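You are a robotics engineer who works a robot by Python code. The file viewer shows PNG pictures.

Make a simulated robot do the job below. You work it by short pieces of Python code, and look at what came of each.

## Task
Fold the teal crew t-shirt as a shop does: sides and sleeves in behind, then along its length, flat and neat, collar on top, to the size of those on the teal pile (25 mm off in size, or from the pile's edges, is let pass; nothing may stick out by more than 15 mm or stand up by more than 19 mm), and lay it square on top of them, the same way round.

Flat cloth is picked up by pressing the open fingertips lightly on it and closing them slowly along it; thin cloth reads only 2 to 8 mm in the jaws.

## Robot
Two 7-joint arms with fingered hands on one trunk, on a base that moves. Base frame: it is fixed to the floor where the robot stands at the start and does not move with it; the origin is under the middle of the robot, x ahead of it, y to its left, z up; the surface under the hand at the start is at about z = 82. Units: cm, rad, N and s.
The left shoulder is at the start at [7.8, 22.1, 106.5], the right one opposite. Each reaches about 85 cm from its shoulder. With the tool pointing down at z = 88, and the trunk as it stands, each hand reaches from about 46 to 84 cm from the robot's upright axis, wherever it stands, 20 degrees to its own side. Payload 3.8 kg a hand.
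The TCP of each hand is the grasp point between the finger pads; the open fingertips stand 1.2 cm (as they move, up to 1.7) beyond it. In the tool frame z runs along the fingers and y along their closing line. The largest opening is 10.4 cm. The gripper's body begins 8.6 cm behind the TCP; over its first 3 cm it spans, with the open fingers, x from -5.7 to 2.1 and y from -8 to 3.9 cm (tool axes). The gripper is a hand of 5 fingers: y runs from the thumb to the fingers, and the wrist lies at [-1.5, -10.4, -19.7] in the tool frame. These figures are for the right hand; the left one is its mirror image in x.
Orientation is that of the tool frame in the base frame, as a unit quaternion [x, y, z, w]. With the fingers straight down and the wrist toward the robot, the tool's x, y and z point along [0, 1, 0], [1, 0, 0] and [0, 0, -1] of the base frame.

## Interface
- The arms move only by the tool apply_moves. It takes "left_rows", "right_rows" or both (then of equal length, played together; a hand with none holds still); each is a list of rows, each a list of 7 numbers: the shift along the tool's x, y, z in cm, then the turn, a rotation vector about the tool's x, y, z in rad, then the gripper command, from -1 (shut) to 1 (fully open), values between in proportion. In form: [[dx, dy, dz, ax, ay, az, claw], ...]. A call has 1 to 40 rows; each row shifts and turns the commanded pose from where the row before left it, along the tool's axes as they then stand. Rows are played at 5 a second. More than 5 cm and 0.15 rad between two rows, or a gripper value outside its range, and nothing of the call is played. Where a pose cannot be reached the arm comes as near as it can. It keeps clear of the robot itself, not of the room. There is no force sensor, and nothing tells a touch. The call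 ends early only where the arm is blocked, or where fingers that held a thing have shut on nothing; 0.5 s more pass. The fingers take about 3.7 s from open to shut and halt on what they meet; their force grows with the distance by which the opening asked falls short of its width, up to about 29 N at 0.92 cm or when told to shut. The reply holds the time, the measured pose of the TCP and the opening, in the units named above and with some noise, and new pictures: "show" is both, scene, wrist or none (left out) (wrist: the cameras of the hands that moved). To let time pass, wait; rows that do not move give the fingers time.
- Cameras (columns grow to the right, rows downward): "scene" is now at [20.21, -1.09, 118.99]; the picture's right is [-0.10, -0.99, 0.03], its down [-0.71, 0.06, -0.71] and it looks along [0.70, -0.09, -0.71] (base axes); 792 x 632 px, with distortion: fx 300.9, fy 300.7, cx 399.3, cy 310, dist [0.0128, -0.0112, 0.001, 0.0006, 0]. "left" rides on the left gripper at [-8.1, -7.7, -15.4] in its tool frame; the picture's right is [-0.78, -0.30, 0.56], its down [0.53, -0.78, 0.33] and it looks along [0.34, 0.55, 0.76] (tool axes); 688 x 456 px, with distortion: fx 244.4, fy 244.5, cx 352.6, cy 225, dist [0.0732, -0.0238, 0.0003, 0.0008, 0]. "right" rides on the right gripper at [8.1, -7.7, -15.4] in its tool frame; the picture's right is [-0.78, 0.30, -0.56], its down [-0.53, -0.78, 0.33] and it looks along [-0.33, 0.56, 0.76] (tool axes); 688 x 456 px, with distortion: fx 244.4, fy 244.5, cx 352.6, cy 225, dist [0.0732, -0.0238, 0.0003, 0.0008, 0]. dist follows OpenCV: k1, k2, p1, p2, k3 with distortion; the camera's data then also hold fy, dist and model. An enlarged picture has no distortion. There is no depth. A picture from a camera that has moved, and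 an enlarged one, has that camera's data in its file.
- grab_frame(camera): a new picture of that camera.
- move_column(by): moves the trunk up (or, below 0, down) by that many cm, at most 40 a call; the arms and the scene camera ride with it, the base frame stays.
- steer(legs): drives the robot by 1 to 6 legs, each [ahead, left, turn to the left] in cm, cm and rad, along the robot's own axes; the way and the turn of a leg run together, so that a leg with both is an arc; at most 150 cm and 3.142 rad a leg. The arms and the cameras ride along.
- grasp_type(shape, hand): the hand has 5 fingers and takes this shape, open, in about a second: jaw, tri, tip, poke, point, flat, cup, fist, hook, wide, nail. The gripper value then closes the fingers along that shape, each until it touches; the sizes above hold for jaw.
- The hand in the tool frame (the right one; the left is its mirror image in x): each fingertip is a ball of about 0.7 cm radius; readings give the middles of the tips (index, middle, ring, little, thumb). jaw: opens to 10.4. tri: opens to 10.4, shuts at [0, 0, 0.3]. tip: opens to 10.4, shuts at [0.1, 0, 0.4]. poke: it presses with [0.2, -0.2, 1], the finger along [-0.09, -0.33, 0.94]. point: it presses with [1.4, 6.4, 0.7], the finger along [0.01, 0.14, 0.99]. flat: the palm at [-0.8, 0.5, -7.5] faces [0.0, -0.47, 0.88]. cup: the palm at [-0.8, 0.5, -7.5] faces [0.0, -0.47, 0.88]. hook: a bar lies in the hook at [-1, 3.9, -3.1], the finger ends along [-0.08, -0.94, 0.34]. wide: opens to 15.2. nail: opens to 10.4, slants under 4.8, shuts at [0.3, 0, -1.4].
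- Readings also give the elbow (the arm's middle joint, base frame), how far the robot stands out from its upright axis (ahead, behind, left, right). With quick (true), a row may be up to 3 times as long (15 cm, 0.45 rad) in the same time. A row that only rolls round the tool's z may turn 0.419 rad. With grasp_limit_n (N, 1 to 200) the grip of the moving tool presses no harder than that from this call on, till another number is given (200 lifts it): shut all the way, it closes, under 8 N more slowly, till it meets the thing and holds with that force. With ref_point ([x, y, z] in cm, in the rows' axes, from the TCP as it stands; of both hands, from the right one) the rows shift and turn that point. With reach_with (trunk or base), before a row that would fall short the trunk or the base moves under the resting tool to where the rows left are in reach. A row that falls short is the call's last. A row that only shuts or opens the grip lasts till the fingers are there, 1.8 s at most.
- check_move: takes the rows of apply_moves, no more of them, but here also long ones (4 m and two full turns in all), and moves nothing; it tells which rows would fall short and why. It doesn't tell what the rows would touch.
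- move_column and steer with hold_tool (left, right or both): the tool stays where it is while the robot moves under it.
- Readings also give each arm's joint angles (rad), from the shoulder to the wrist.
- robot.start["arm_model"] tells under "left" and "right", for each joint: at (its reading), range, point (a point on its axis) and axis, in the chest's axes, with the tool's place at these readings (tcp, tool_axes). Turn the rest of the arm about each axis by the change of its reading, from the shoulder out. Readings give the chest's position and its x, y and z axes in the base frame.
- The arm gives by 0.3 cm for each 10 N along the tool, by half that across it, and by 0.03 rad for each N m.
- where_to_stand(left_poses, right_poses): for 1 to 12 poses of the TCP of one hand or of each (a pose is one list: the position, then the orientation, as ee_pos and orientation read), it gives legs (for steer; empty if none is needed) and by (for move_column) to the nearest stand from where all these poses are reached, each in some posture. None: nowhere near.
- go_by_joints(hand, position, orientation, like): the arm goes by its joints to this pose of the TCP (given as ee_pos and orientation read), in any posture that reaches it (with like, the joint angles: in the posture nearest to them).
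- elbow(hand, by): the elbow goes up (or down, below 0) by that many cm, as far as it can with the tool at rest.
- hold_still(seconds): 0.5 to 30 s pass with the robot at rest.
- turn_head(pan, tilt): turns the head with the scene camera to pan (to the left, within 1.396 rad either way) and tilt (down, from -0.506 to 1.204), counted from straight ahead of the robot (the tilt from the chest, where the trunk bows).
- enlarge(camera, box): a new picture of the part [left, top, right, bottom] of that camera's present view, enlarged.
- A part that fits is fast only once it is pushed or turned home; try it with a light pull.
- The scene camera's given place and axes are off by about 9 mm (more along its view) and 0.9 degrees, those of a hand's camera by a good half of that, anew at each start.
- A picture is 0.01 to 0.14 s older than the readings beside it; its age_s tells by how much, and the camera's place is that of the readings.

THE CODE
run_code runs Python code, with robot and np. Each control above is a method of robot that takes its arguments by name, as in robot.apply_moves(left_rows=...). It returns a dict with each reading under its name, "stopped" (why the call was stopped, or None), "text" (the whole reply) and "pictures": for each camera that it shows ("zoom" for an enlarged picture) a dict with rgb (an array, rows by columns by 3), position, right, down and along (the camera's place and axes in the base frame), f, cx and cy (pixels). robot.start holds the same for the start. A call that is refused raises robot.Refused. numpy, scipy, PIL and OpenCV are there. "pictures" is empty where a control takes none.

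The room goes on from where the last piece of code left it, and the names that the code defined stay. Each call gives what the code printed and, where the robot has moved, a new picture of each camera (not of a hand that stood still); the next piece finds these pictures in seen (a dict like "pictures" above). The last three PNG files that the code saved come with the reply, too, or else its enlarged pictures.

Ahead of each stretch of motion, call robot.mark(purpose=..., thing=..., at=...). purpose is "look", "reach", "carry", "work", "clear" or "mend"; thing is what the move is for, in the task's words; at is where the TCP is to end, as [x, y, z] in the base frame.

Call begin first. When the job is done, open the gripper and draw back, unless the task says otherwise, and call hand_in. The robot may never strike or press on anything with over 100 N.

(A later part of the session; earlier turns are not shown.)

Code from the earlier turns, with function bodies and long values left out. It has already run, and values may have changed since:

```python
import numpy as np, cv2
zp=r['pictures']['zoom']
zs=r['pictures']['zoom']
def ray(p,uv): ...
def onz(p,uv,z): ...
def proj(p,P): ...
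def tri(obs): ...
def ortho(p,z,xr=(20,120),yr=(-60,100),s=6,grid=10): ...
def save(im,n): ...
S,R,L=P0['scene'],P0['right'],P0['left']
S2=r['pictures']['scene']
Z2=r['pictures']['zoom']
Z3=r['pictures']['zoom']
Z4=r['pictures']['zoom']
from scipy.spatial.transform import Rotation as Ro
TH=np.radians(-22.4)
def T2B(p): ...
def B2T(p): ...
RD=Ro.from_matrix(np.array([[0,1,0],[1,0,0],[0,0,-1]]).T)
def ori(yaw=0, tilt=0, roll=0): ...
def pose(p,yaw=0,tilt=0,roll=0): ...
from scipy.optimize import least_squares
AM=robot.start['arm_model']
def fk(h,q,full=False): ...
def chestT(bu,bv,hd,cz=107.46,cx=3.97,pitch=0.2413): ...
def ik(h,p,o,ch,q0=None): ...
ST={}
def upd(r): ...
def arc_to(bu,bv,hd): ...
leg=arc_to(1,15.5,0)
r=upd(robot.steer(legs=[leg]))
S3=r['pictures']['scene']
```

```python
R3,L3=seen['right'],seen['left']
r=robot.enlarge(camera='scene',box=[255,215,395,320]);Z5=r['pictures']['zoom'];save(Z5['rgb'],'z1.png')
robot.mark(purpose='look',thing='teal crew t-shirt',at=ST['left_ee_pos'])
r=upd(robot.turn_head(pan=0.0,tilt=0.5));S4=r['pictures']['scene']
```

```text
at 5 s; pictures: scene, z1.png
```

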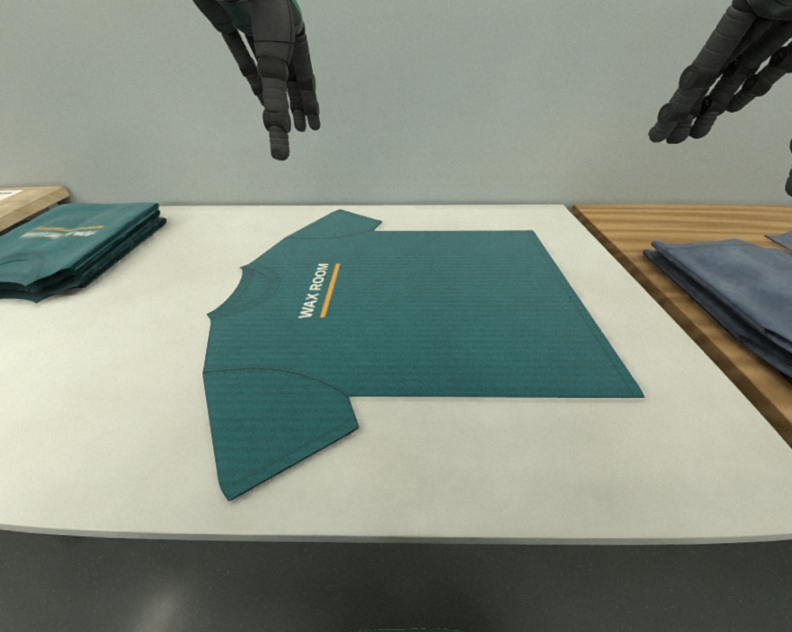

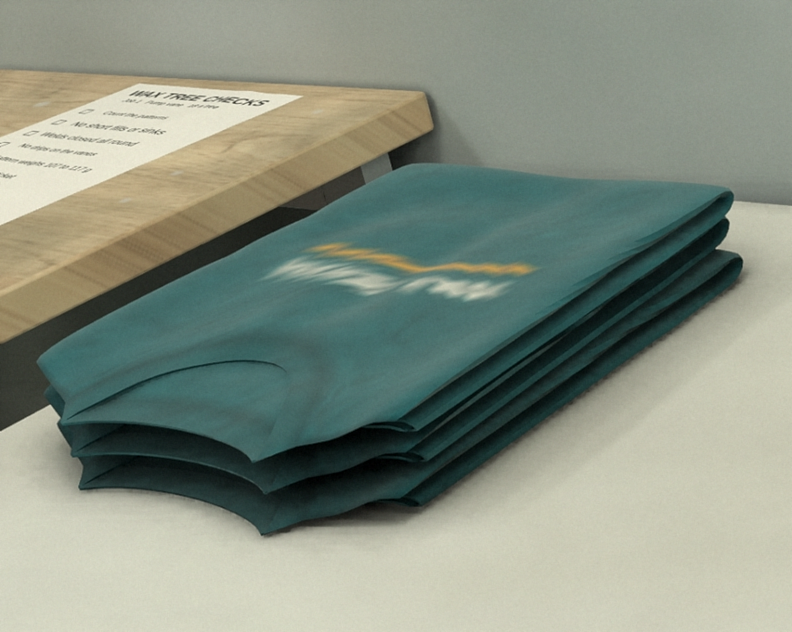

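```python
V={'S':(S,'scene',0),'S2':(S2,'scene',0),'S3':(S3,'scene',1),'S4':(S4,'scene',1),'R':(R,'right',0),'L':(L,'left',0),'R3':(R3,'right',1),'L3':(L3,'left',1),
   'zp':(zp,'scene',0),'zs':(zs,'scene',0),'Z2':(Z2,'scene',0),'Z3':(Z3,'left',0),'Z4':(Z4,'scene',0),'Z5':(Z5,'scene',1)}
OB={'neckN':{'zs':(207,231),'Z4':(126,339),'R':(122,26),'L':(355,243),'S3':(404,341),'S4':(207,314)},
'neckF':{'zs':(301,148),'Z4':(356,198),'R':(204,27),'L':(356,187),'S3':(436,306),'S4':(241,267),'L3':(318,265)},
'shN':{'zs':(166,343),'R':(52,60),'L':(376,296),'S3':(394,394),'S4':(203,373),'S2':(462,351),'L3':(374,390)},
'slvN_top':{'zs':(141,586),'L':(443,412),'S2':(438,444),'S3':(398,524),'S4':(229,501)},
'slvN_bot':{'zs':(430,520),'R':(95,213),'L':(535,358),'S2':(561,474),'S3':(536,514),'S4':(359,428),'R3':(37,240),'L3':(555,414)},
'pitN':{'zs':(432,455),'R':(123,189),'L':(511,321),'S2':(565,441),'S3':(527,470),'S4':(350,396),'R3':(53,206),'L3':(515,377)},
'hemN':{'S':(640,421),'R':(291,385),'S4':(644,397),'R3':(311,328)},
'hemF':{'S':(587,233),'S4':(532,231),'R3':(377,167),'L3':(568,18)},
'slvF_top':{'zs':(552,56),'R':(335,77),'L':(412,72),'S2':(656,266),'S3':(533,264),'S4':(339,209),'L3':(339,152)},
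'slvF_bot':{'zs':(640,98),'R':(344,119),'L':(468,67),'S2':(712,293),'S3':(583,283),'S4':(382,222),'R3':(270,58),'L3':(385,140)},
'barN':{'zs':(433,282),'R':(197,126),'L':(446,229),'S2':(576,359),'S3':(506,372),'S4':(322,317),'R3':(101,107),'L3':(418,290),'Z4':(656,598)},
'barF':{'zs':(504,175),'R':(270,109),'L':(437,155),'S2':(621,320),'S3':(527,321),'S4':(337,264),'R3':(179,65),'L3':(385,219)},
# pile
'p_botNeckR':{'zp':(301,461),'Z2':(221,473),'Z5':(264,534)},
'p_botNeckL':{'zp':(147,431),'Z2':(84,413),'Z5':(80,489)},
'p_topNeckR':{'zp':(279,407),'Z2':(225,406),'Z5':(253,461)},
'p_topNeckL':{'zp':(117,378),'Z2':(78,353),'Z5':(62,424)},
'p_topShR':{'zp':(411,386),'Z2':(364,398),'Z5':(415,428)},
'p_botShR':{'zp':(424,442),'Z2':(357,468),'Z5':(416,505)},
'p_topShL':{'zp':(90,333),'Z2':(70,302),'Z5':(37,362)},
'p_topFarR':{'zp':(660,243),'Z2':(715,230),'Z5':(733,196),'Z3':(428,88)},
'p_botFarR':{'zp':(674,292),'Z2':(712,295),'Z5':(742,262),'Z3':(474,126)},
'p_topFarL':{'zp':(412,208),'Z2':(412,171),'Z5':(408,165),'Z3':(212,201)},
'p_barR':{'zp':(504,284),'Z2':(505,274),'Z5':(534,269),'Z3':(351,277)},
'p_barL':{'zp':(337,262),'Z2':(315,236),'Z5':(312,248),'Z3':(201,346)},
}
CI={'scene':0,'left':1,'right':2}
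def corr(p,e,b=None):
    A=np.stack([p['right'],p['down'],p['along']],1)
    q=dict(p);q['position']=p['position']+A@e[:3];A=A@Ro.from_rotvec(e[3:6]).as_matrix()
    if b is not None:
        Rz=Ro.from_euler('z',b[2]).as_matrix();q['position']=Rz@q['position']+np.r_[b[:2],0];A=Rz@A
    q['right'],q['down'],q['along']=A.T;return q
def ba(zprior=(82.2,0.5),nb=1):
    names=list(OB)
    X0=[tri([(V[v][0],uv) for v,uv in OB[n].items()])[0] for n in names]
    def f(x):
        E=x[:18].reshape(3,6);b=x[18:21];zt=x[21];X=x[22:].reshape(-1,3);res=[]
        C={v:corr(p,E[CI[c]],b if s==0 else None) for v,(p,c,s) in V.items()}
        for n,P in zip(names,X):
            for v,uv in OB[n].items():
                sg=1.0 if C[v]['f']<400 else (2.0 if not n.startswith('p_') else 3.0)
                res+=list((proj(C[v],P)[0]-uv)/sg)
            if not n.startswith('p_') and not n.startswith('x_'): res.append((P[2]-zt)/0.15)
        res+=list(E[0]/[.5,.5,.8,.009,.009,.009])+list((E[1:]/[.35,.35,.45,.006,.006,.006]).ravel())+list(b/[.3,.3,.004])+[(zt-zprior[0])/zprior[1]]
        return np.array(res)
    s=least_squares(f,np.r_[np.zeros(21),82,np.ravel(X0)],loss='soft_l1')
    return s.x[:18].reshape(3,6),s.x[18:21],s.x[21],dict(zip(names,s.x[22:].reshape(-1,3))),s
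for zpv in [(82.2,5),(82.2,0.5)]:
    E,b,zt,PT,s=ba(zpv)
    print(E.round(3),b.round(3),zt,np.sqrt(np.mean(s.fun**2)))
    for n,P in PT.items(): print(n,B2T(P).round(1))
```

```text
[[-0.767 -0.111  0.362  0.005  0.003  0.012]
 [ 0.088 -0.375 -0.105  0.004 -0.002 -0.005]
 [-0.12   0.263 -0.164  0.004 -0.004 -0.001]] [-0.09   0.044 -0.   ] 81.07325678008438 0.5520775310395578
neckN [63.  51.9 81.1]
neckF [78.8 51.8 81. ]
shN [49.8 46.2 81. ]
slvN_top [32.4 34.9 81. ]
slvN_bot [40.8 21.3 81.1]
pitN [45.4 23.2 81.2]
hemN [ 45.3 -18.8  81. ]
hemF [ 95.2 -19.3  81. ]
slvF_top [109.3  33.9  81.1]
slvF_bot [100.7  20.8  81.1]
barN [61.9 30.1 81.2]
barF [79.7 29.9 81. ]
p_botNeckR [66.8 88.1 81. ]
p_botNeckL [ 66.8 102.5  81.1]
p_topNeckR [67.5 87.9 84.8]
p_topNeckL [ 67.3 102.6  84.9]
p_topShR [73.3 82.4 84.6]
p_botShR [72.2 82.6 80.6]
p_topShL [ 70.7 108.5  86.1]
p_topFarR [102.7  82.   85.8]
p_botFarR [101.9  81.5  81.8]
p_topFarL [104.6 111.5  85.3]
p_barR [87.8 85.7 86.7]
p_barL [ 88.5 104.5  86. ]
[[-0.7   -0.319  0.153  0.005  0.003  0.012]
 [ 0.122 -0.263 -0.435  0.004 -0.002 -0.005]
 [-0.125  0.292 -0.398  0.005 -0.005 -0.001]] [-0.055  0.106 -0.   ] 81.7714932874881 0.5585954519401618
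neckN [62.5 51.5 81.8]
neckF [78.2 51.4 81.7]
shN [49.5 45.8 81.7]
slvN_top [32.3 34.7 81.7]
slvN_bot [40.6 21.1 81.8]
pitN [45.2 23.  81.9]
hemN [ 45.  -18.5  81.7]
hemF [ 94.4 -19.   81.7]
slvF_top [108.3  33.6  81.8]
slvF_bot [99.8 20.7 81.8]
barN [61.5 29.9 81.9]
barF [79.1 29.7 81.7]
p_botNeckR [66.3 87.3 81.6]
p_botNeckL [ 66.3 101.6  81.8]
p_topNeckR [67.  87.2 85.5]
p_topNeckL [ 66.8 101.7  85.5]
p_topShR [72.8 81.7 85.2]
p_botShR [71.7 81.9 81.3]
p_topShL [ 70.2 107.5  86.8]
p_topFarR [101.8  81.2  86.4]
p_botFarR [101.   80.8  82.5]
p_topFarL [103.6 110.5  85.9]
p_barR [87.1 84.9 87.4]
p_barL [ 87.8 103.5  86.7]
at 5 s; pictures: none, as the robot has not moved
```

```python
from scipy.spatial.transform import Slerp
from scipy.interpolate import PchipInterpolator
CMD={}
def sync(hs=('left','right')):
    for h in hs:
        c=CMD.get(h,{}).get('c',1.0)
        CMD[h]={'p':np.array(ST[h+'_ee_pos'],float),'o':Ro.from_quat(ST[h+'_orientation']),'c':c}
sync()
def g2c(g): return float(np.clip(2*g/10.4-1,-1,1))
def mkrows(h,seq):
    p,o=CMD[h]['p'],CMD[h]['o'];rows=[]
    for P,O,c in seq:
        rows.append([float(a) for a in list(o.inv().apply(P-p))+list((o.inv()*O).as_rotvec())+[c]]);p,o=P,O
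    return rows
def path(h,wps,ns,ease=True):
    # wps: [(pos in table frame, orientation, claw)], ns: rows per leg; smooth curve through them
    Ps=[CMD[h]['p']]+[T2B(w[0]) for w in wps];Os=[CMD[h]['o']]+[w[1] if w[1] is not None else None for w in wps];Cs=[CMD[h]['c']]+[w[2] for w in wps]
    for i in range(1,len(Os)):
        if Os[i] is None: Os[i]=Os[i-1]
        if Cs[i] is None: Cs[i]=Cs[i-1]
    t=np.r_[0,np.cumsum(ns)];N=int(t[-1]);tt=np.arange(1,N+1).astype(float)
    if ease and N>=5:
        w=np.ones(N);w[0]=w[-1]=0.45;w[1]=w[-2]=0.8;tt=np.minimum(np.cumsum(w)/w.sum()*N,N)
    PT_=B2T(np.array(Ps));P=T2B(PchipInterpolator(t,PT_)(tt))
    O=Slerp(t,Ro.concatenate(Os))(tt);C=np.interp(tt,t,Cs)
    return [(P[i],O[i],float(C[i])) for i in range(N)]
def status():
    for h in('left','right'):
        m=np.array(ST[h+'_ee_pos']);o=Ro.from_quat(ST[h+'_orientation'])
        print(h,'at',B2T(m).round(2),'err',B2T(m-CMD[h]['p']).round(2),'rot',B2T((o*CMD[h]['o'].inv()).as_rotvec()).round(3),'gap',ST[h+'_finger_gap'],'tipz',(m[2]+o.apply(np.array(ST[h+'_fingertips']))[:,2]).round(2))
def play(seqs,show=None,check=True,quiet=False,**kw):
    n=len(next(iter(seqs.values())));r=None
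    for a in range(0,n,40):
        args={h+'_rows':mkrows(h,s[a:a+40]) for h,s in seqs.items()}
        if check:
            c=robot.check_move(**args)
            if 'short' in c['text'] and 'no row' not in c['text'].lower() and 'none' not in c['text'].lower(): print('CHECK:',c['text']);raise RuntimeError('check')
        if show: kw['show']=show
        r=upd(robot.apply_moves(**args,**kw))
        for h,s in seqs.items():
            P,O,c=s[a:a+40][-1];CMD[h]={'p':P,'o':O,'c':c}
        if r['stopped']: print('STOPPED',r['stopped'],r['text']);break
    if not quiet: status()
    return r
def go(l=None,r=None,ns=None,ease=True,**kw):
    s={}
    if l: s['left']=path('left',l,ns,ease)
    if r: s['right']=path('right',r,ns,ease)
    return play(s,**kw)
def cam(p,c): return corr(p,E[CI[c]])
def orthoT(p,z,ur=(20,120),vr=(-40,120),s=6,grid=10):
    us=np.arange(ur[1],ur[0],-1/s);vs=np.arange(vr[1],vr[0],-1/s)
    U,W=np.meshgrid(us,vs,indexing='ij')
    q=proj(p,T2B(np.stack([U.ravel(),W.ravel(),np.full(U.size,z)],1))).astype(np.float32)
    im=np.ascontiguousarray(cv2.remap(p['rgb'],q[:,0].reshape(U.shape),q[:,1].reshape(U.shape),cv2.INTER_CUBIC))
    if grid:
        ov=im.copy()
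        for x in range(int(np.ceil(ur[0]/grid)*grid),int(ur[1])+1,grid):
            r=int((ur[1]-x)*s);cv2.line(ov,(0,r),(im.shape[1],r),(255,255,0),1)
            for I in(im,ov):cv2.putText(I,str(x),(2,r-2),0,0.4,(255,0,0),1)
        for y in range(int(np.ceil(vr[0]/grid)*grid),int(vr[1])+1,grid):
            c=int((vr[1]-y)*s);cv2.line(ov,(c,0),(c,im.shape[0]),(255,255,0),1)
            for I in(im,ov):cv2.putText(I,str(y),(c+2,12),0,0.4,(255,0,0),1)
        im=cv2.addWeighted(im,0.75,ov,0.25,0)
    return im
c0=g2c(6.0)
sl=path('left',[([56.6,43,94],ori(),c0),([56.6,45.4,86],ori(),c0)],[9,3]);sr=path('right',[([55,-15,94],ori(),c0),([56.0,-16.2,86],ori(),c0)],[9,3])
print(robot.check_move(left_rows=mkrows('left',sl),right_rows=mkrows('right',sr))['text'])
robot.mark(purpose='reach',thing='teal crew t-shirt, near fold line',at=list(T2B([56.6,45.4,82.6])))
r=play({'left':sl,'right':sr},check=False);print(r['text'])
```

```text
every row is in reach
left fingertips at the last pose, as now bent (base frame): [[74.8, 17.7, 85.7], [75.5, 19.2, 85.6], [76.3, 20.7, 86.1], [76.6, 22.2, 88.0], [64.2, 22.7, 85.8]]
right fingertips at the last pose, as now bent (base frame): [[51.2, -37.9, 85.8], [50.7, -39.5, 85.7], [50.0, -41.1, 86.1], [49.3, -42.4, 88.0], [40.2, -34.0, 85.9]]
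left at [56.65 45.46 86.  ] err [0.05 0.06 0.  ] rot [-0.002 -0.003  0.002] gap 5.98 tipz [85.54 85.64 86.05 87.15 85.68]
right at [ 55.99 -16.16  86.01] err [-0.01  0.04  0.01] rot [ 0.     0.    -0.001] gap 5.98 tipz [85.66 85.57 86.02 87.23 85.67]
t: 7.7
left_ee_pos: [69.7, 20.44, 86.0]
left_orientation: [0.83, 0.557, 0.0, 0.002]
left_finger_gap: 5.98
left_shape: jaw
left_fingertips: [[-0.57, 3.56, 0.47], [1.13, 3.68, 0.37], [2.76, 3.73, -0.04], [4.19, 3.93, -1.15], [-0.03, -3.75, 0.31]]
left_joint angles: [1.653, 1.318, -1.421, 1.984, 1.105, -1.08, 0.763]
left_elbow: [41.49, 52.8, 105.39]
right_ee_pos: [45.61, -36.28, 86.01]
right_orientation: [0.831, 0.556, 0.0, 0.0]
right_finger_gap: 5.98
right_shape: jaw
right_fingertips: [[0.55, 3.68, 0.35], [-1.14, 3.7, 0.44], [-2.67, 3.87, -0.01], [-4.26, 3.95, -1.22], [0.01, -3.81, 0.34]]
right_joint angles: [2.056, 1.37, -1.861, 2.023, 1.145, -1.014, 0.798]
right_elbow: [3.0, -39.29, 107.79]
left joints allow a turn about the tool's z of: [3.316, -2.618]
right joints allow a turn about the tool's z of: [2.443, -3.316]
trunk travel left (down, up): [-15.3, 30.4]
robot x, y, heading: [6.6, 13.43, -0.381]
stands out: [63.0, 36.0, 56.0, 57.0]
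chest position: [10.12, 11.86, 107.48]
chest axes: [[0.9015, -0.3612, -0.2384], [0.3719, 0.9283, 0.0], [0.2213, -0.0887, 0.9712]]
head pan, tilt: [-0.002, 0.499]
at 8 s; pictures: scene, right, left
```

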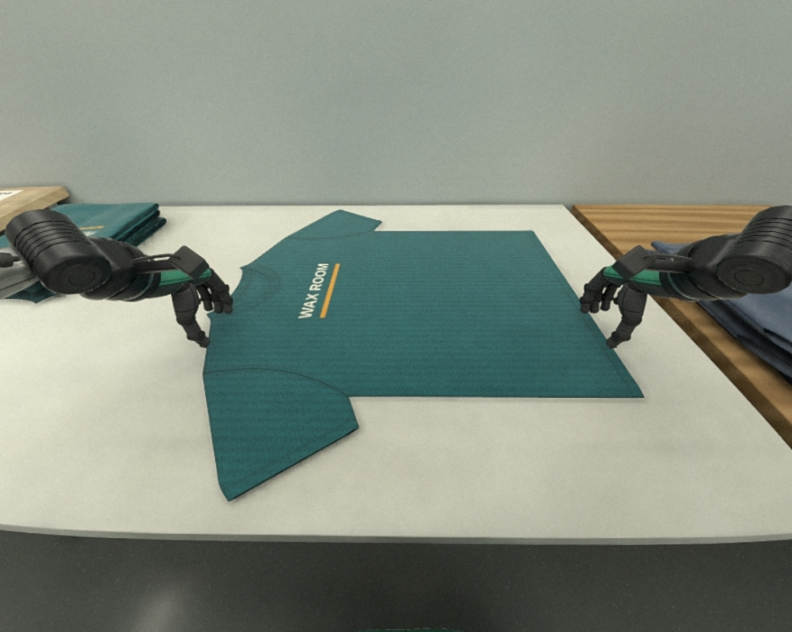

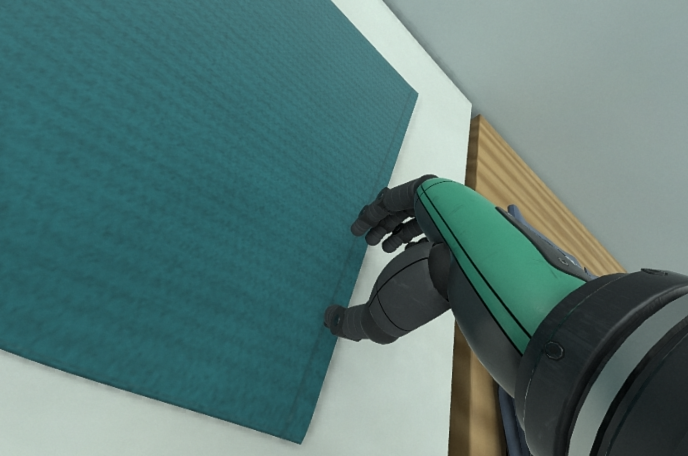

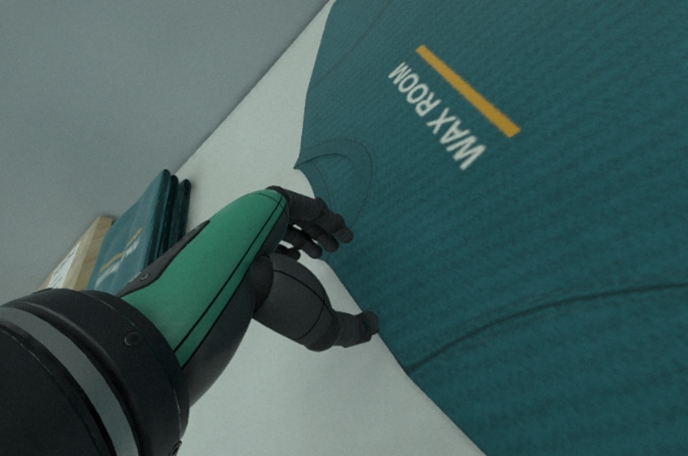

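```python
R5,L5,S5=seen['right'],seen['left'],seen['scene']
V['R5']=(R5,'right',1);V['L5']=(L5,'left',1)
OB['hemN']['R5']=(301,444);OB['hemF']['R5']=(419,94)
OB['neckF']['L5']=(294,167);OB['barN']['L5']=(515,133);OB['barF']['L5']=(420,48);OB['shN']['L5']=(407,373)
OB['p_topFarR']['L5']=(166,170);OB['p_botFarR']['L5']=(188,180)
E,b,zt,PT,s=ba((82.2,2))
print(E.round(3),b.round(3),zt,np.sqrt(np.mean(s.fun**2)))
for n,P in PT.items(): print(n,B2T(P).round(1))
save(np.hstack([orthoT(cam(L5,'left'),zt,(40,80),(30,65),12,5),orthoT(cam(R5,'right'),zt,(40,80),(-30,0),12,5)]),'o1.png')
r=robot.enlarge(camera='left',box=[60,150,260,300]);Z6=r['pictures']['zoom'];save(Z6['rgb'],'z1.png')
```

```text
[[-0.641 -0.453  0.087  0.004  0.005  0.013]
 [ 0.445 -0.014 -0.515  0.009 -0.004 -0.002]
 [-0.138  0.259 -0.505  0.002 -0.003 -0.001]] [-0.058  0.129 -0.   ] 82.02560093275058 0.5744084293517725
neckN [62.4 51.1 82.1]
neckF [78. 51. 82.]
shN [49.4 45.5 82. ]
slvN_top [32.3 34.5 82. ]
slvN_bot [40.6 21.  82. ]
pitN [45.1 22.9 82.1]
hemN [ 44.9 -18.5  82. ]
hemF [ 94.  -19.1  82. ]
slvF_top [108.   33.3  82. ]
slvF_bot [99.5 20.4 82.1]
barN [61.4 29.7 82.1]
barF [78.8 29.5 82. ]
p_botNeckR [66.5 87.1 81.7]
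p_botNeckL [ 66.5 101.5  81.8]
p_topNeckR [67.2 87.  85.5]
p_topNeckL [ 67.  101.6  85.5]
p_topShR [72.9 81.5 85.3]
p_botShR [71.8 81.6 81.4]
p_topShL [ 70.4 107.4  86.8]
p_topFarR [102.2  81.2  86.4]
p_botFarR [101.8  81.1  82.1]
p_topFarL [104.6 111.   85.6]
p_barR [87.4 84.9 87.3]
p_barL [ 88.3 103.7  86.5]
at 8 s; pictures: o1.png, z1.png
```

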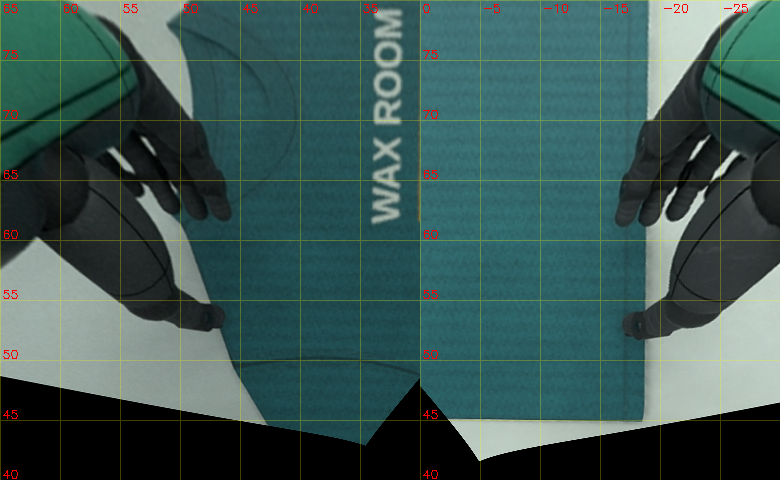

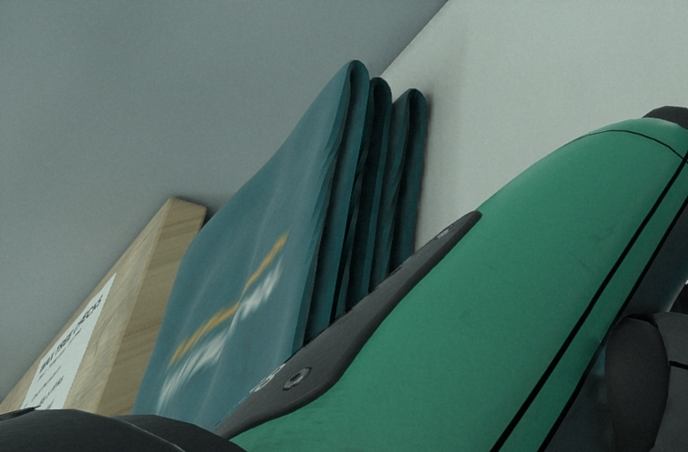

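```python
def cur(h): return B2T(CMD[h]['p'])
def zerr(h): return ST[h+'_ee_pos'][2]-CMD[h]['p'][2]
def tipsz(h): return np.array(ST[h+'_fingertips'])[:,2]
go(l=[([56.5,45.1,83.2],None,None)],r=[([56.0,-16.1,83.2],None,None)],ns=[3],check=False)
for i in range(5):
    w={}
    for h in('left','right'):
        if zerr(h)<0.1: w[h[0]]=[(cur(h)-[0,0,0.3],None,None)]
    if not w: break
    go(ns=[1],check=False,**w)
print(ST['left_fingertips'],ST['right_fingertips'])
```

```text
left at [56.5  45.15 83.37] err [-0.    0.05  0.17] rot [-0.004 -0.007  0.002] gap 6.0 tipz [82.98 83.02 83.42 84.53 83.04]
right at [ 56.   -16.06  83.28] err [-0.    0.04  0.08] rot [-0.001 -0.002 -0.001] gap 5.98 tipz [82.94 82.88 83.3  84.51 82.93]
left at [56.5  45.15 83.35] err [-0.    0.05  0.15] rot [-0.003 -0.005  0.001] gap 5.98 tipz [83.1  82.99 83.4  84.51 83.02]
right at [ 56.05 -16.05  83.22] err [0.05 0.05 0.32] rot [-0.002 -0.003 -0.001] gap 5.98 tipz [82.88 82.82 83.25 84.46 82.87]
[[-0.66, 3.75, 0.27], [1.13, 3.68, 0.37], [2.76, 3.73, -0.04], [4.19, 3.93, -1.15], [-0.03, -3.75, 0.31]] [[0.55, 3.68, 0.35], [-1.08, 3.76, 0.41], [-2.67, 3.87, -0.01], [-4.26, 3.95, -1.22], [0.01, -3.81, 0.34]]
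at 9 s; pictures: scene, right, left
```

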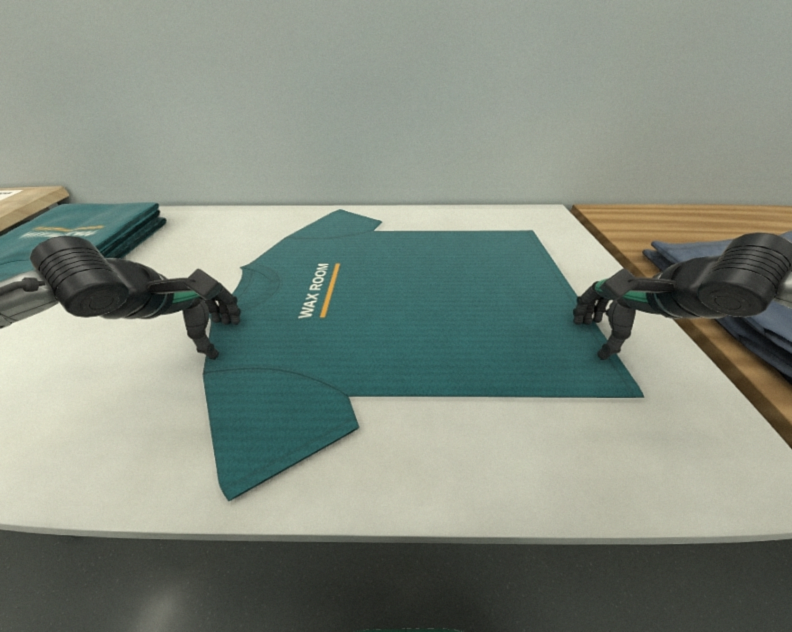

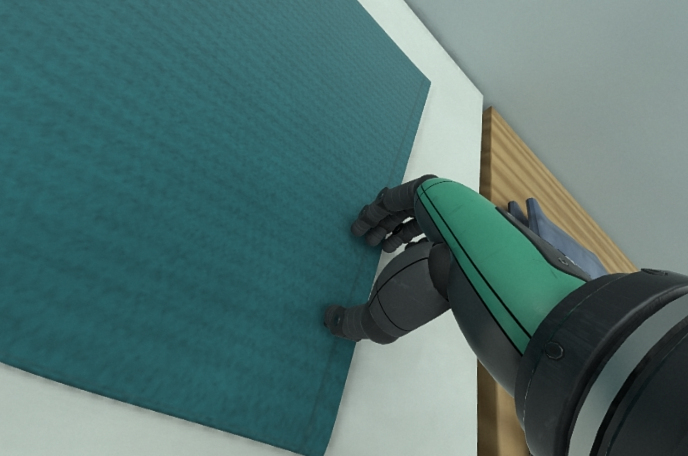

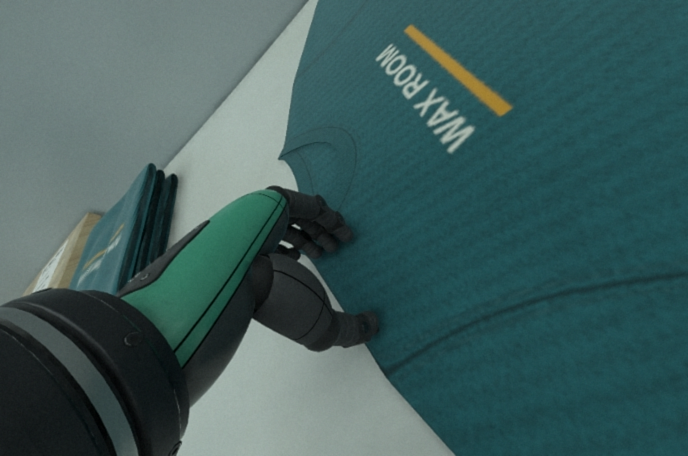

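```python
def zoomtips(h,name,box=None):
    box=box or ([255,170,495,370] if h=='right' else [215,170,455,370])
    r=robot.enlarge(camera=h,box=box);z=r['pictures']['zoom']
    if name: save(z['rgb'],name)
    return z
robot.mark(purpose='reach',thing='teal crew t-shirt, pinch on near fold line',at=list(T2B([56.5,45.1,83.2])))
go(l=[([56.5,45.1,83.1],None,g2c(2.5))],r=[([56.0,-16.1,82.97],None,g2c(2.5))],ns=[8],ease=False,check=False)
print(ST['left_fingertips'],ST['right_fingertips'])
a=zoomtips('left','z1.png');a=zoomtips('right','z2.png')
```

```text
left at [56.53 45.14 83.26] err [0.03 0.04 0.16] rot [-0.003 -0.005  0.001] gap 1.89 tipz [82.96 82.98 83.19 84.53 83.23]
right at [ 56.07 -16.06  83.16] err [0.07 0.04 0.19] rot [-0.001 -0.004 -0.001] gap 1.91 tipz [82.87 82.98 83.19 84.4  83.22]
[[-0.53, 1.31, 0.31], [1.14, 1.67, 0.28], [2.7, 1.43, 0.07], [4.32, 1.59, -1.28], [-0.1, -0.82, 0.03]] [[0.49, 1.44, 0.3], [-1.08, 1.58, 0.19], [-2.67, 1.43, -0.02], [-4.36, 1.65, -1.23], [0.16, -0.4, -0.06]]
at 14 s; pictures: scene, right, left, z1.png, z2.png
```

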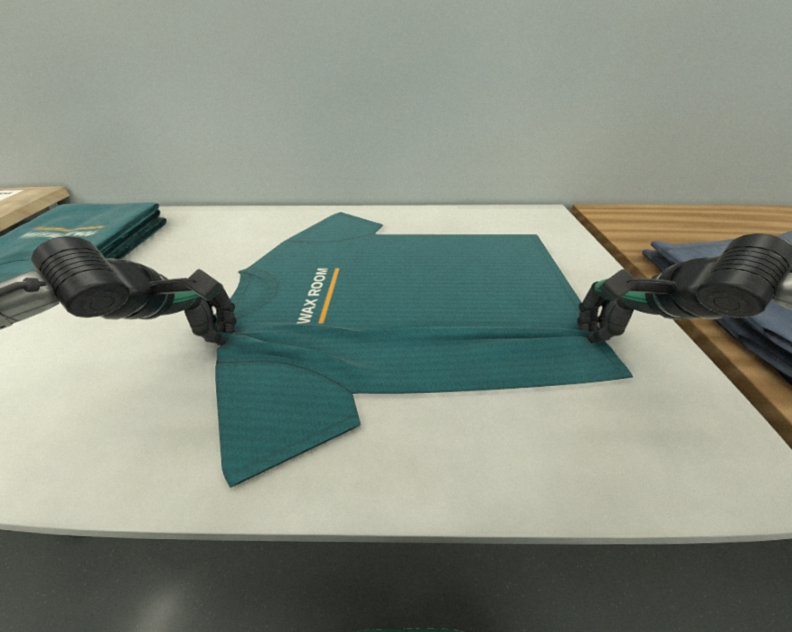

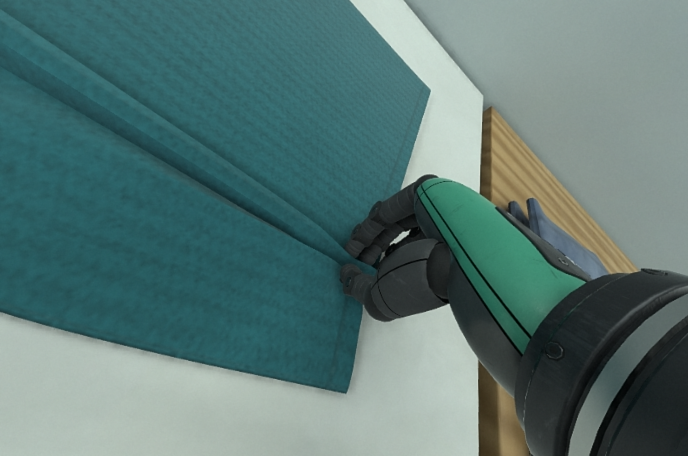

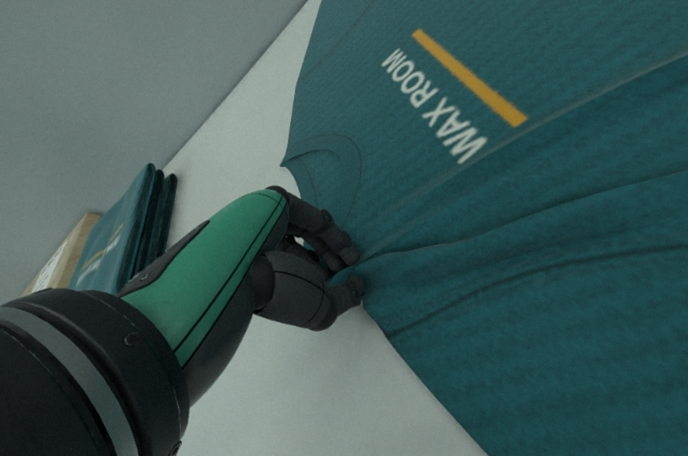

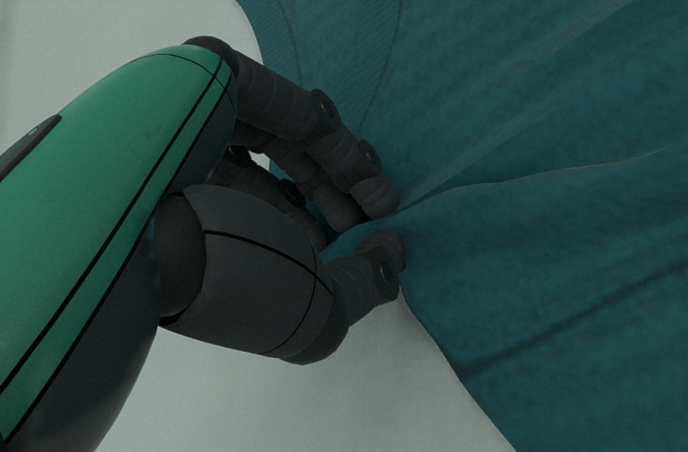

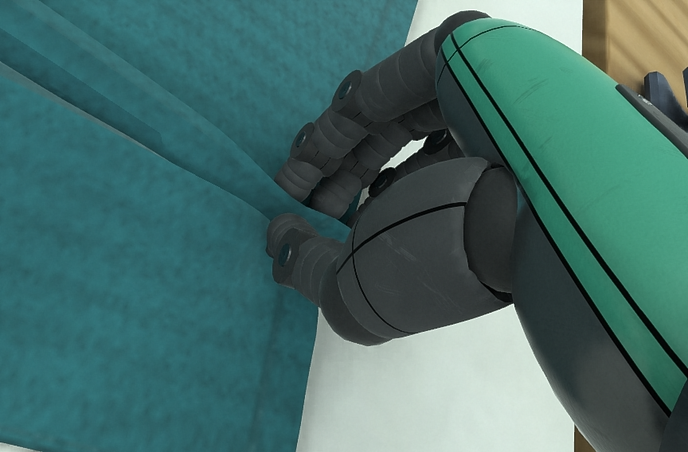

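```python
go(l=[([56.5,45.1,83.15],None,-1)],r=[([56.0,-16.1,83.05],None,-1)],ns=[5],ease=False,check=False)
print(ST['left_fingertips'],ST['right_fingertips'])
robot.mark(purpose='work',thing='teal crew t-shirt, fold near side in behind',at=list(T2B([71,45.3,112])))
go(l=[([57,45.2,86],None,-1),([60,45.3,93],None,-1)],r=[([56.5,-16.2,86],None,-1),([59.5,-16.3,93],None,-1)],ns=[3,4],check=False)
print(ST['left_fingertips'],ST['right_fingertips'])
a=zoomtips('left','z1.png');a=zoomtips('right','z2.png')
```

```text
left at [56.51 45.04 83.3 ] err [ 0.01 -0.06  0.15] rot [-0.006 -0.006 -0.001] gap 0.71 tipz [83.01 82.91 83.31 84.49 83.26]
right at [ 56.03 -16.08  83.23] err [0.03 0.02 0.18] rot [-0.001 -0.004 -0.001] gap 0.67 tipz [82.93 82.95 83.13 84.44 83.2 ]
[[-0.09, 1.11, 0.3], [1.15, 1.04, 0.39], [2.69, 0.61, -0.02], [4.31, 0.87, -1.21], [0.12, -0.41, 0.04]] [[0.78, 1.09, 0.3], [-1.1, 0.92, 0.28], [-2.8, 0.63, 0.1], [-4.3, 0.76, -1.2], [0.2, -0.22, 0.03]]
left at [60.01 45.27 93.07] err [ 0.01 -0.03  0.07] rot [-0.004 -0.002 -0.001] gap 0.14 tipz [92.55 92.75 93.03 94.25 93.11]
right at [ 59.59 -16.23  93.08] err [0.09 0.07 0.08] rot [ 0.003  0.001 -0.001] gap 0.46 tipz [92.65 92.84 93.   94.27 93.24]
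[[-0.81, 1.11, 0.53], [1.11, 0.81, 0.32], [2.77, 0.28, 0.03], [4.12, 0.4, -1.2], [-0.17, -0.1, -0.04]] [[1.04, 0.98, 0.43], [-1.1, 0.83, 0.24], [-2.73, 0.51, 0.07], [-4.38, 0.53, -1.2], [0.14, 0.0, -0.16]]
at 19 s; pictures: scene, right, left, z1.png, z2.png
```

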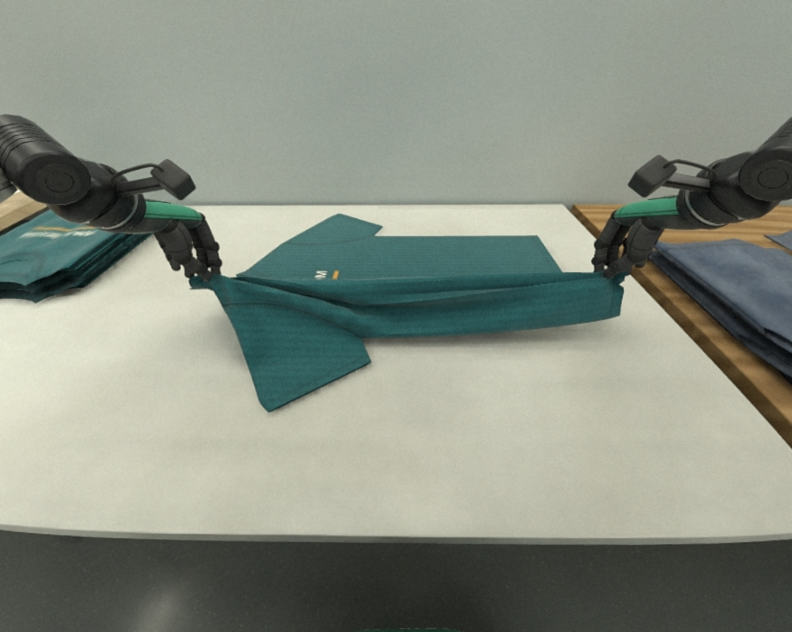

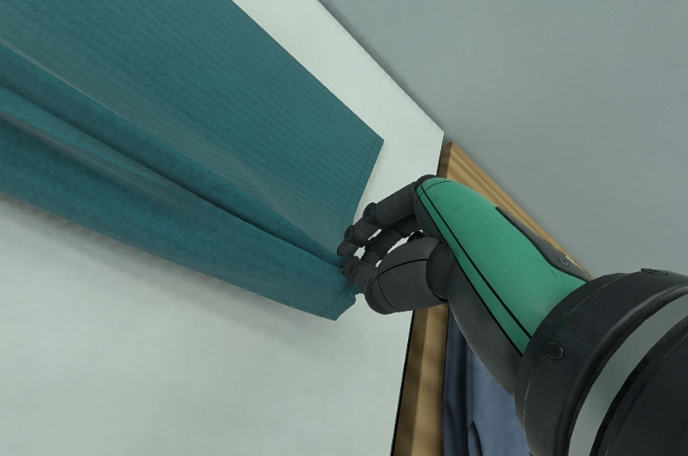

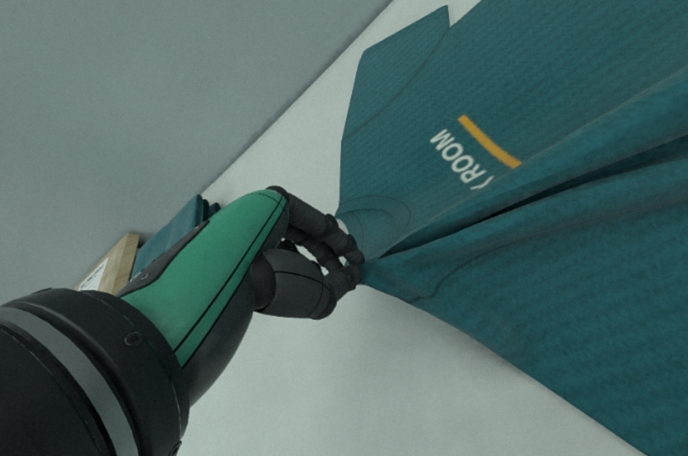

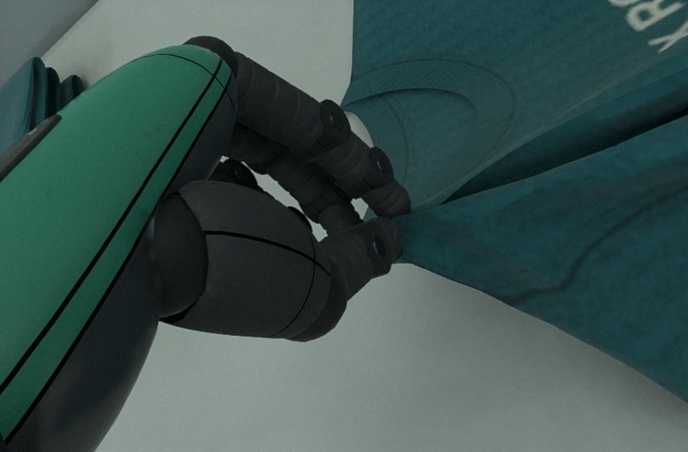

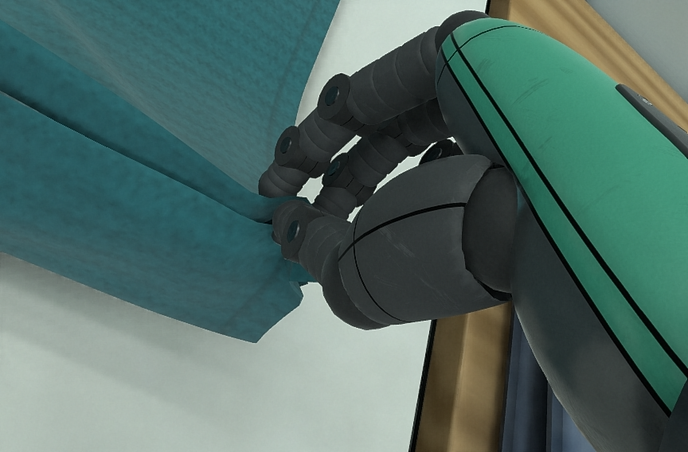

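```python
def zoom(c,box,name=None):
    z=robot.enlarge(camera=c,box=box)['pictures']['zoom']
    if name: save(z['rgb'],name)
    return z
a=zoom('scene',[530,240,665,348],'z1.png');a=zoom('scene',[165,240,300,348],'z2.png');a=zoom('scene',[180,200,660,430],'z3.png')
```

```text
at 20 s; pictures: z1.png, z2.png, z3.png
```

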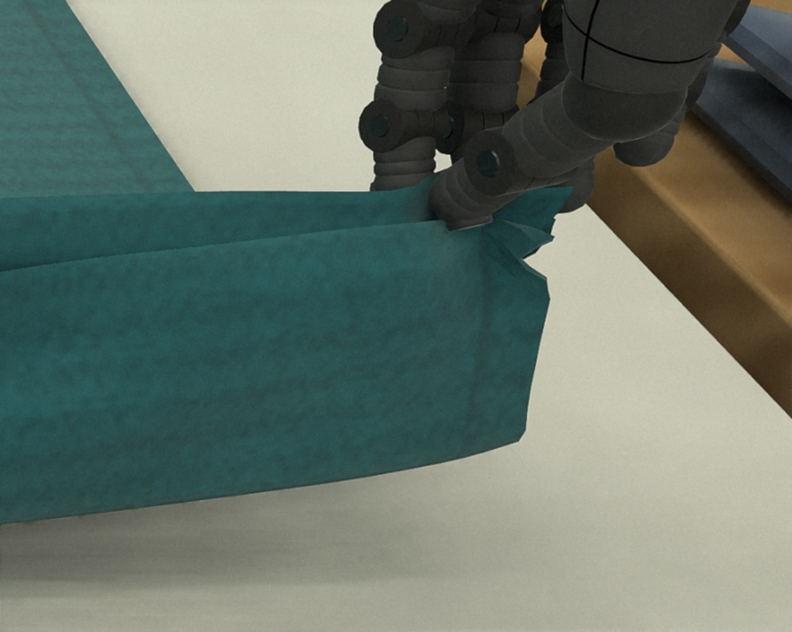

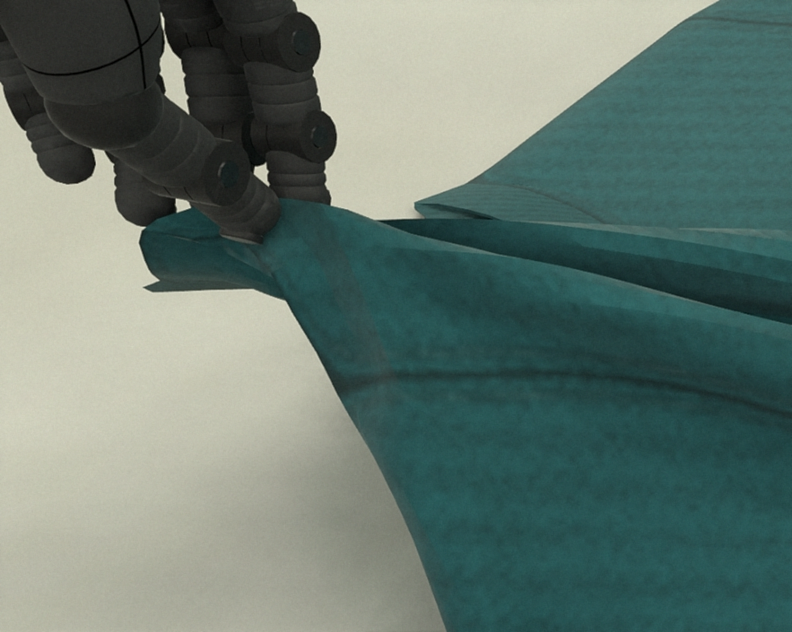

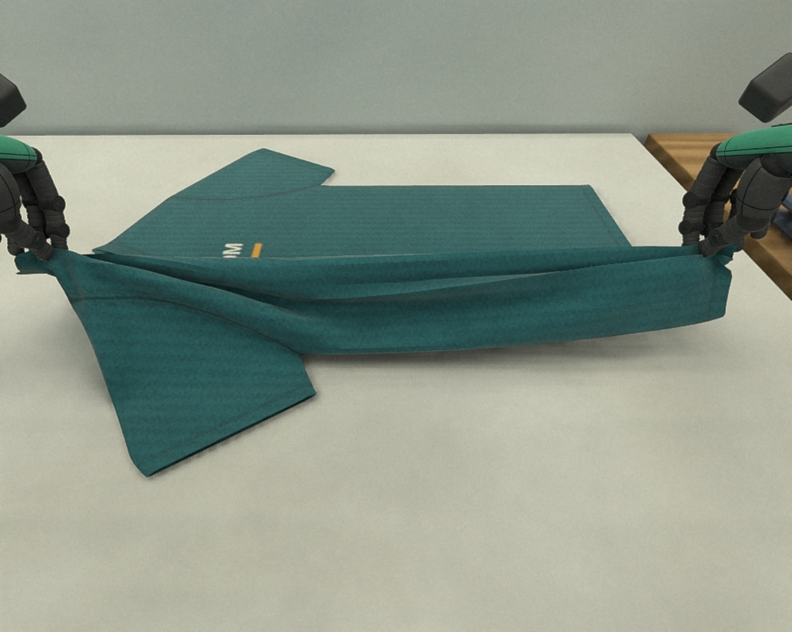

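```python
go(l=[([66,45.7,103],None,-1),([73,45.8,112],None,-1)],r=[([65.5,-16.7,103],None,-1),([72.5,-16.8,112],None,-1)],ns=[6,6])
a=zoom('scene',[170,60,670,380],'z3.png')
```

```text
left at [ 73.04  45.74 112.06] err [ 0.04 -0.06  0.06] rot [-0.002 -0.003 -0.001] gap 0.14 tipz [111.54 111.74 112.02 113.25 112.1 ]
right at [ 72.58 -16.71 112.01] err [0.08 0.09 0.01] rot [ 0.007 -0.     0.004] gap 0.46 tipz [111.59 111.76 111.92 113.18 112.17]
at 22 s; pictures: scene, right, left, z3.png
```

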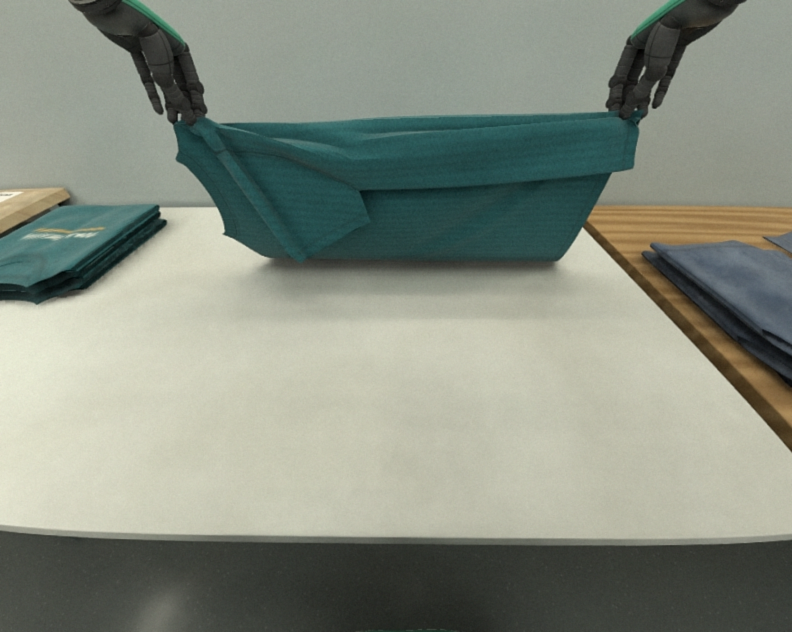

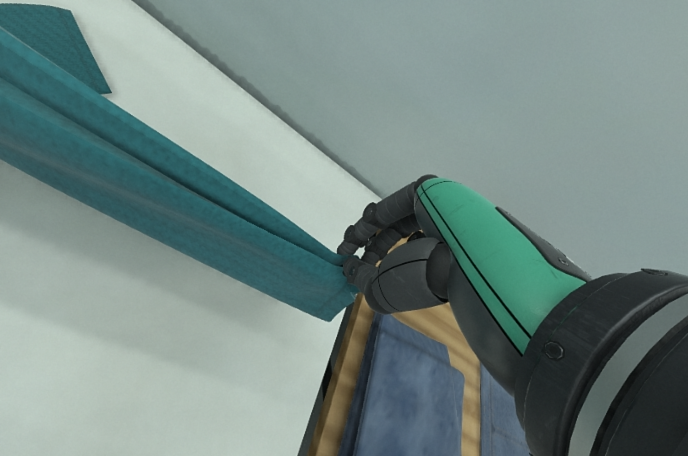

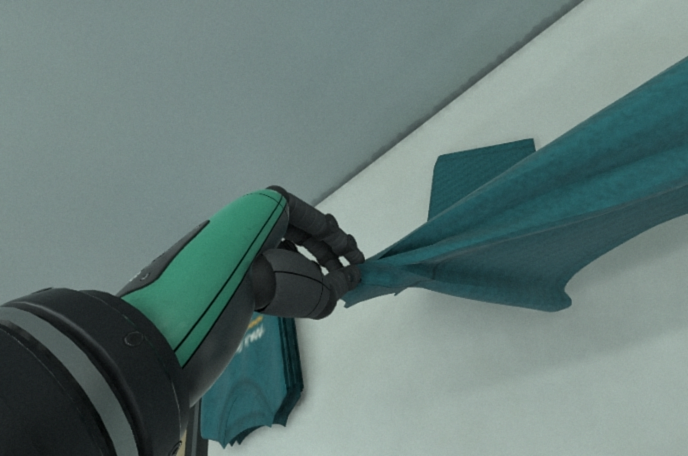

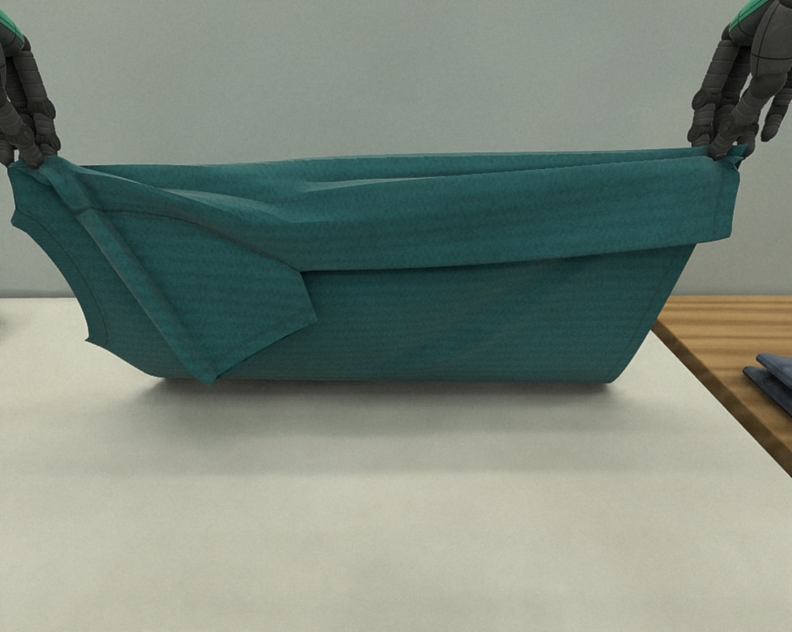

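```python
def onu(p,uv,u):
    D=B2T(ray(p,uv));o=B2T(p['position']);return o+D*((u-o[0])/D[:,0])[:,None]
def onT(p,uv,z): return B2T(onz(p,uv,z))
sc=cam(seen['scene'],'scene')
print(onu(sc,[(635,170),(304,262),(371,221),(361,191),(400,117),(400,137)],72).round(1))
print(onT(cam(seen['left'],'left'),[(438,156),(533,139)],82).round(1))
go(l=[([70,45.8,107],ori(0,3),-1),([60,45.8,99.5],ori(0,10),-1),([52.5,45.8,92.5],ori(0,16),-1)],
   r=[([69.5,-16.8,107],ori(0,3),-1),([59.5,-16.8,99.5],ori(0,10),-1),([52,-16.8,92.5],ori(0,16),-1)],ns=[4,6,5])
a=zoom('scene',[130,190,690,470],'z3.png')
```

```text
[[ 72.  -21.8 104.2]
 [ 72.   34.3  87.5]
 [ 72.   20.6  95.9]
 [ 72.   21.9 101.2]
 [ 72.   15.4 111.6]
 [ 72.   15.4 109.1]]
[[101.4  32.4  82. ]
 [ 92.2  19.3  82. ]]
left at [52.57 45.81 92.59] err [0.07 0.01 0.09] rot [0.006 0.003 0.001] gap 0.14 tipz [92.38 92.51 92.65 93.88 92.6 ]
right at [ 52.07 -16.75  92.64] err [0.07 0.05 0.14] rot [-0.004 -0.001 -0.   ] gap 0.46 tipz [92.6  92.64 92.72 93.96 92.79]
at 27 s; pictures: scene, right, left, z3.png
```

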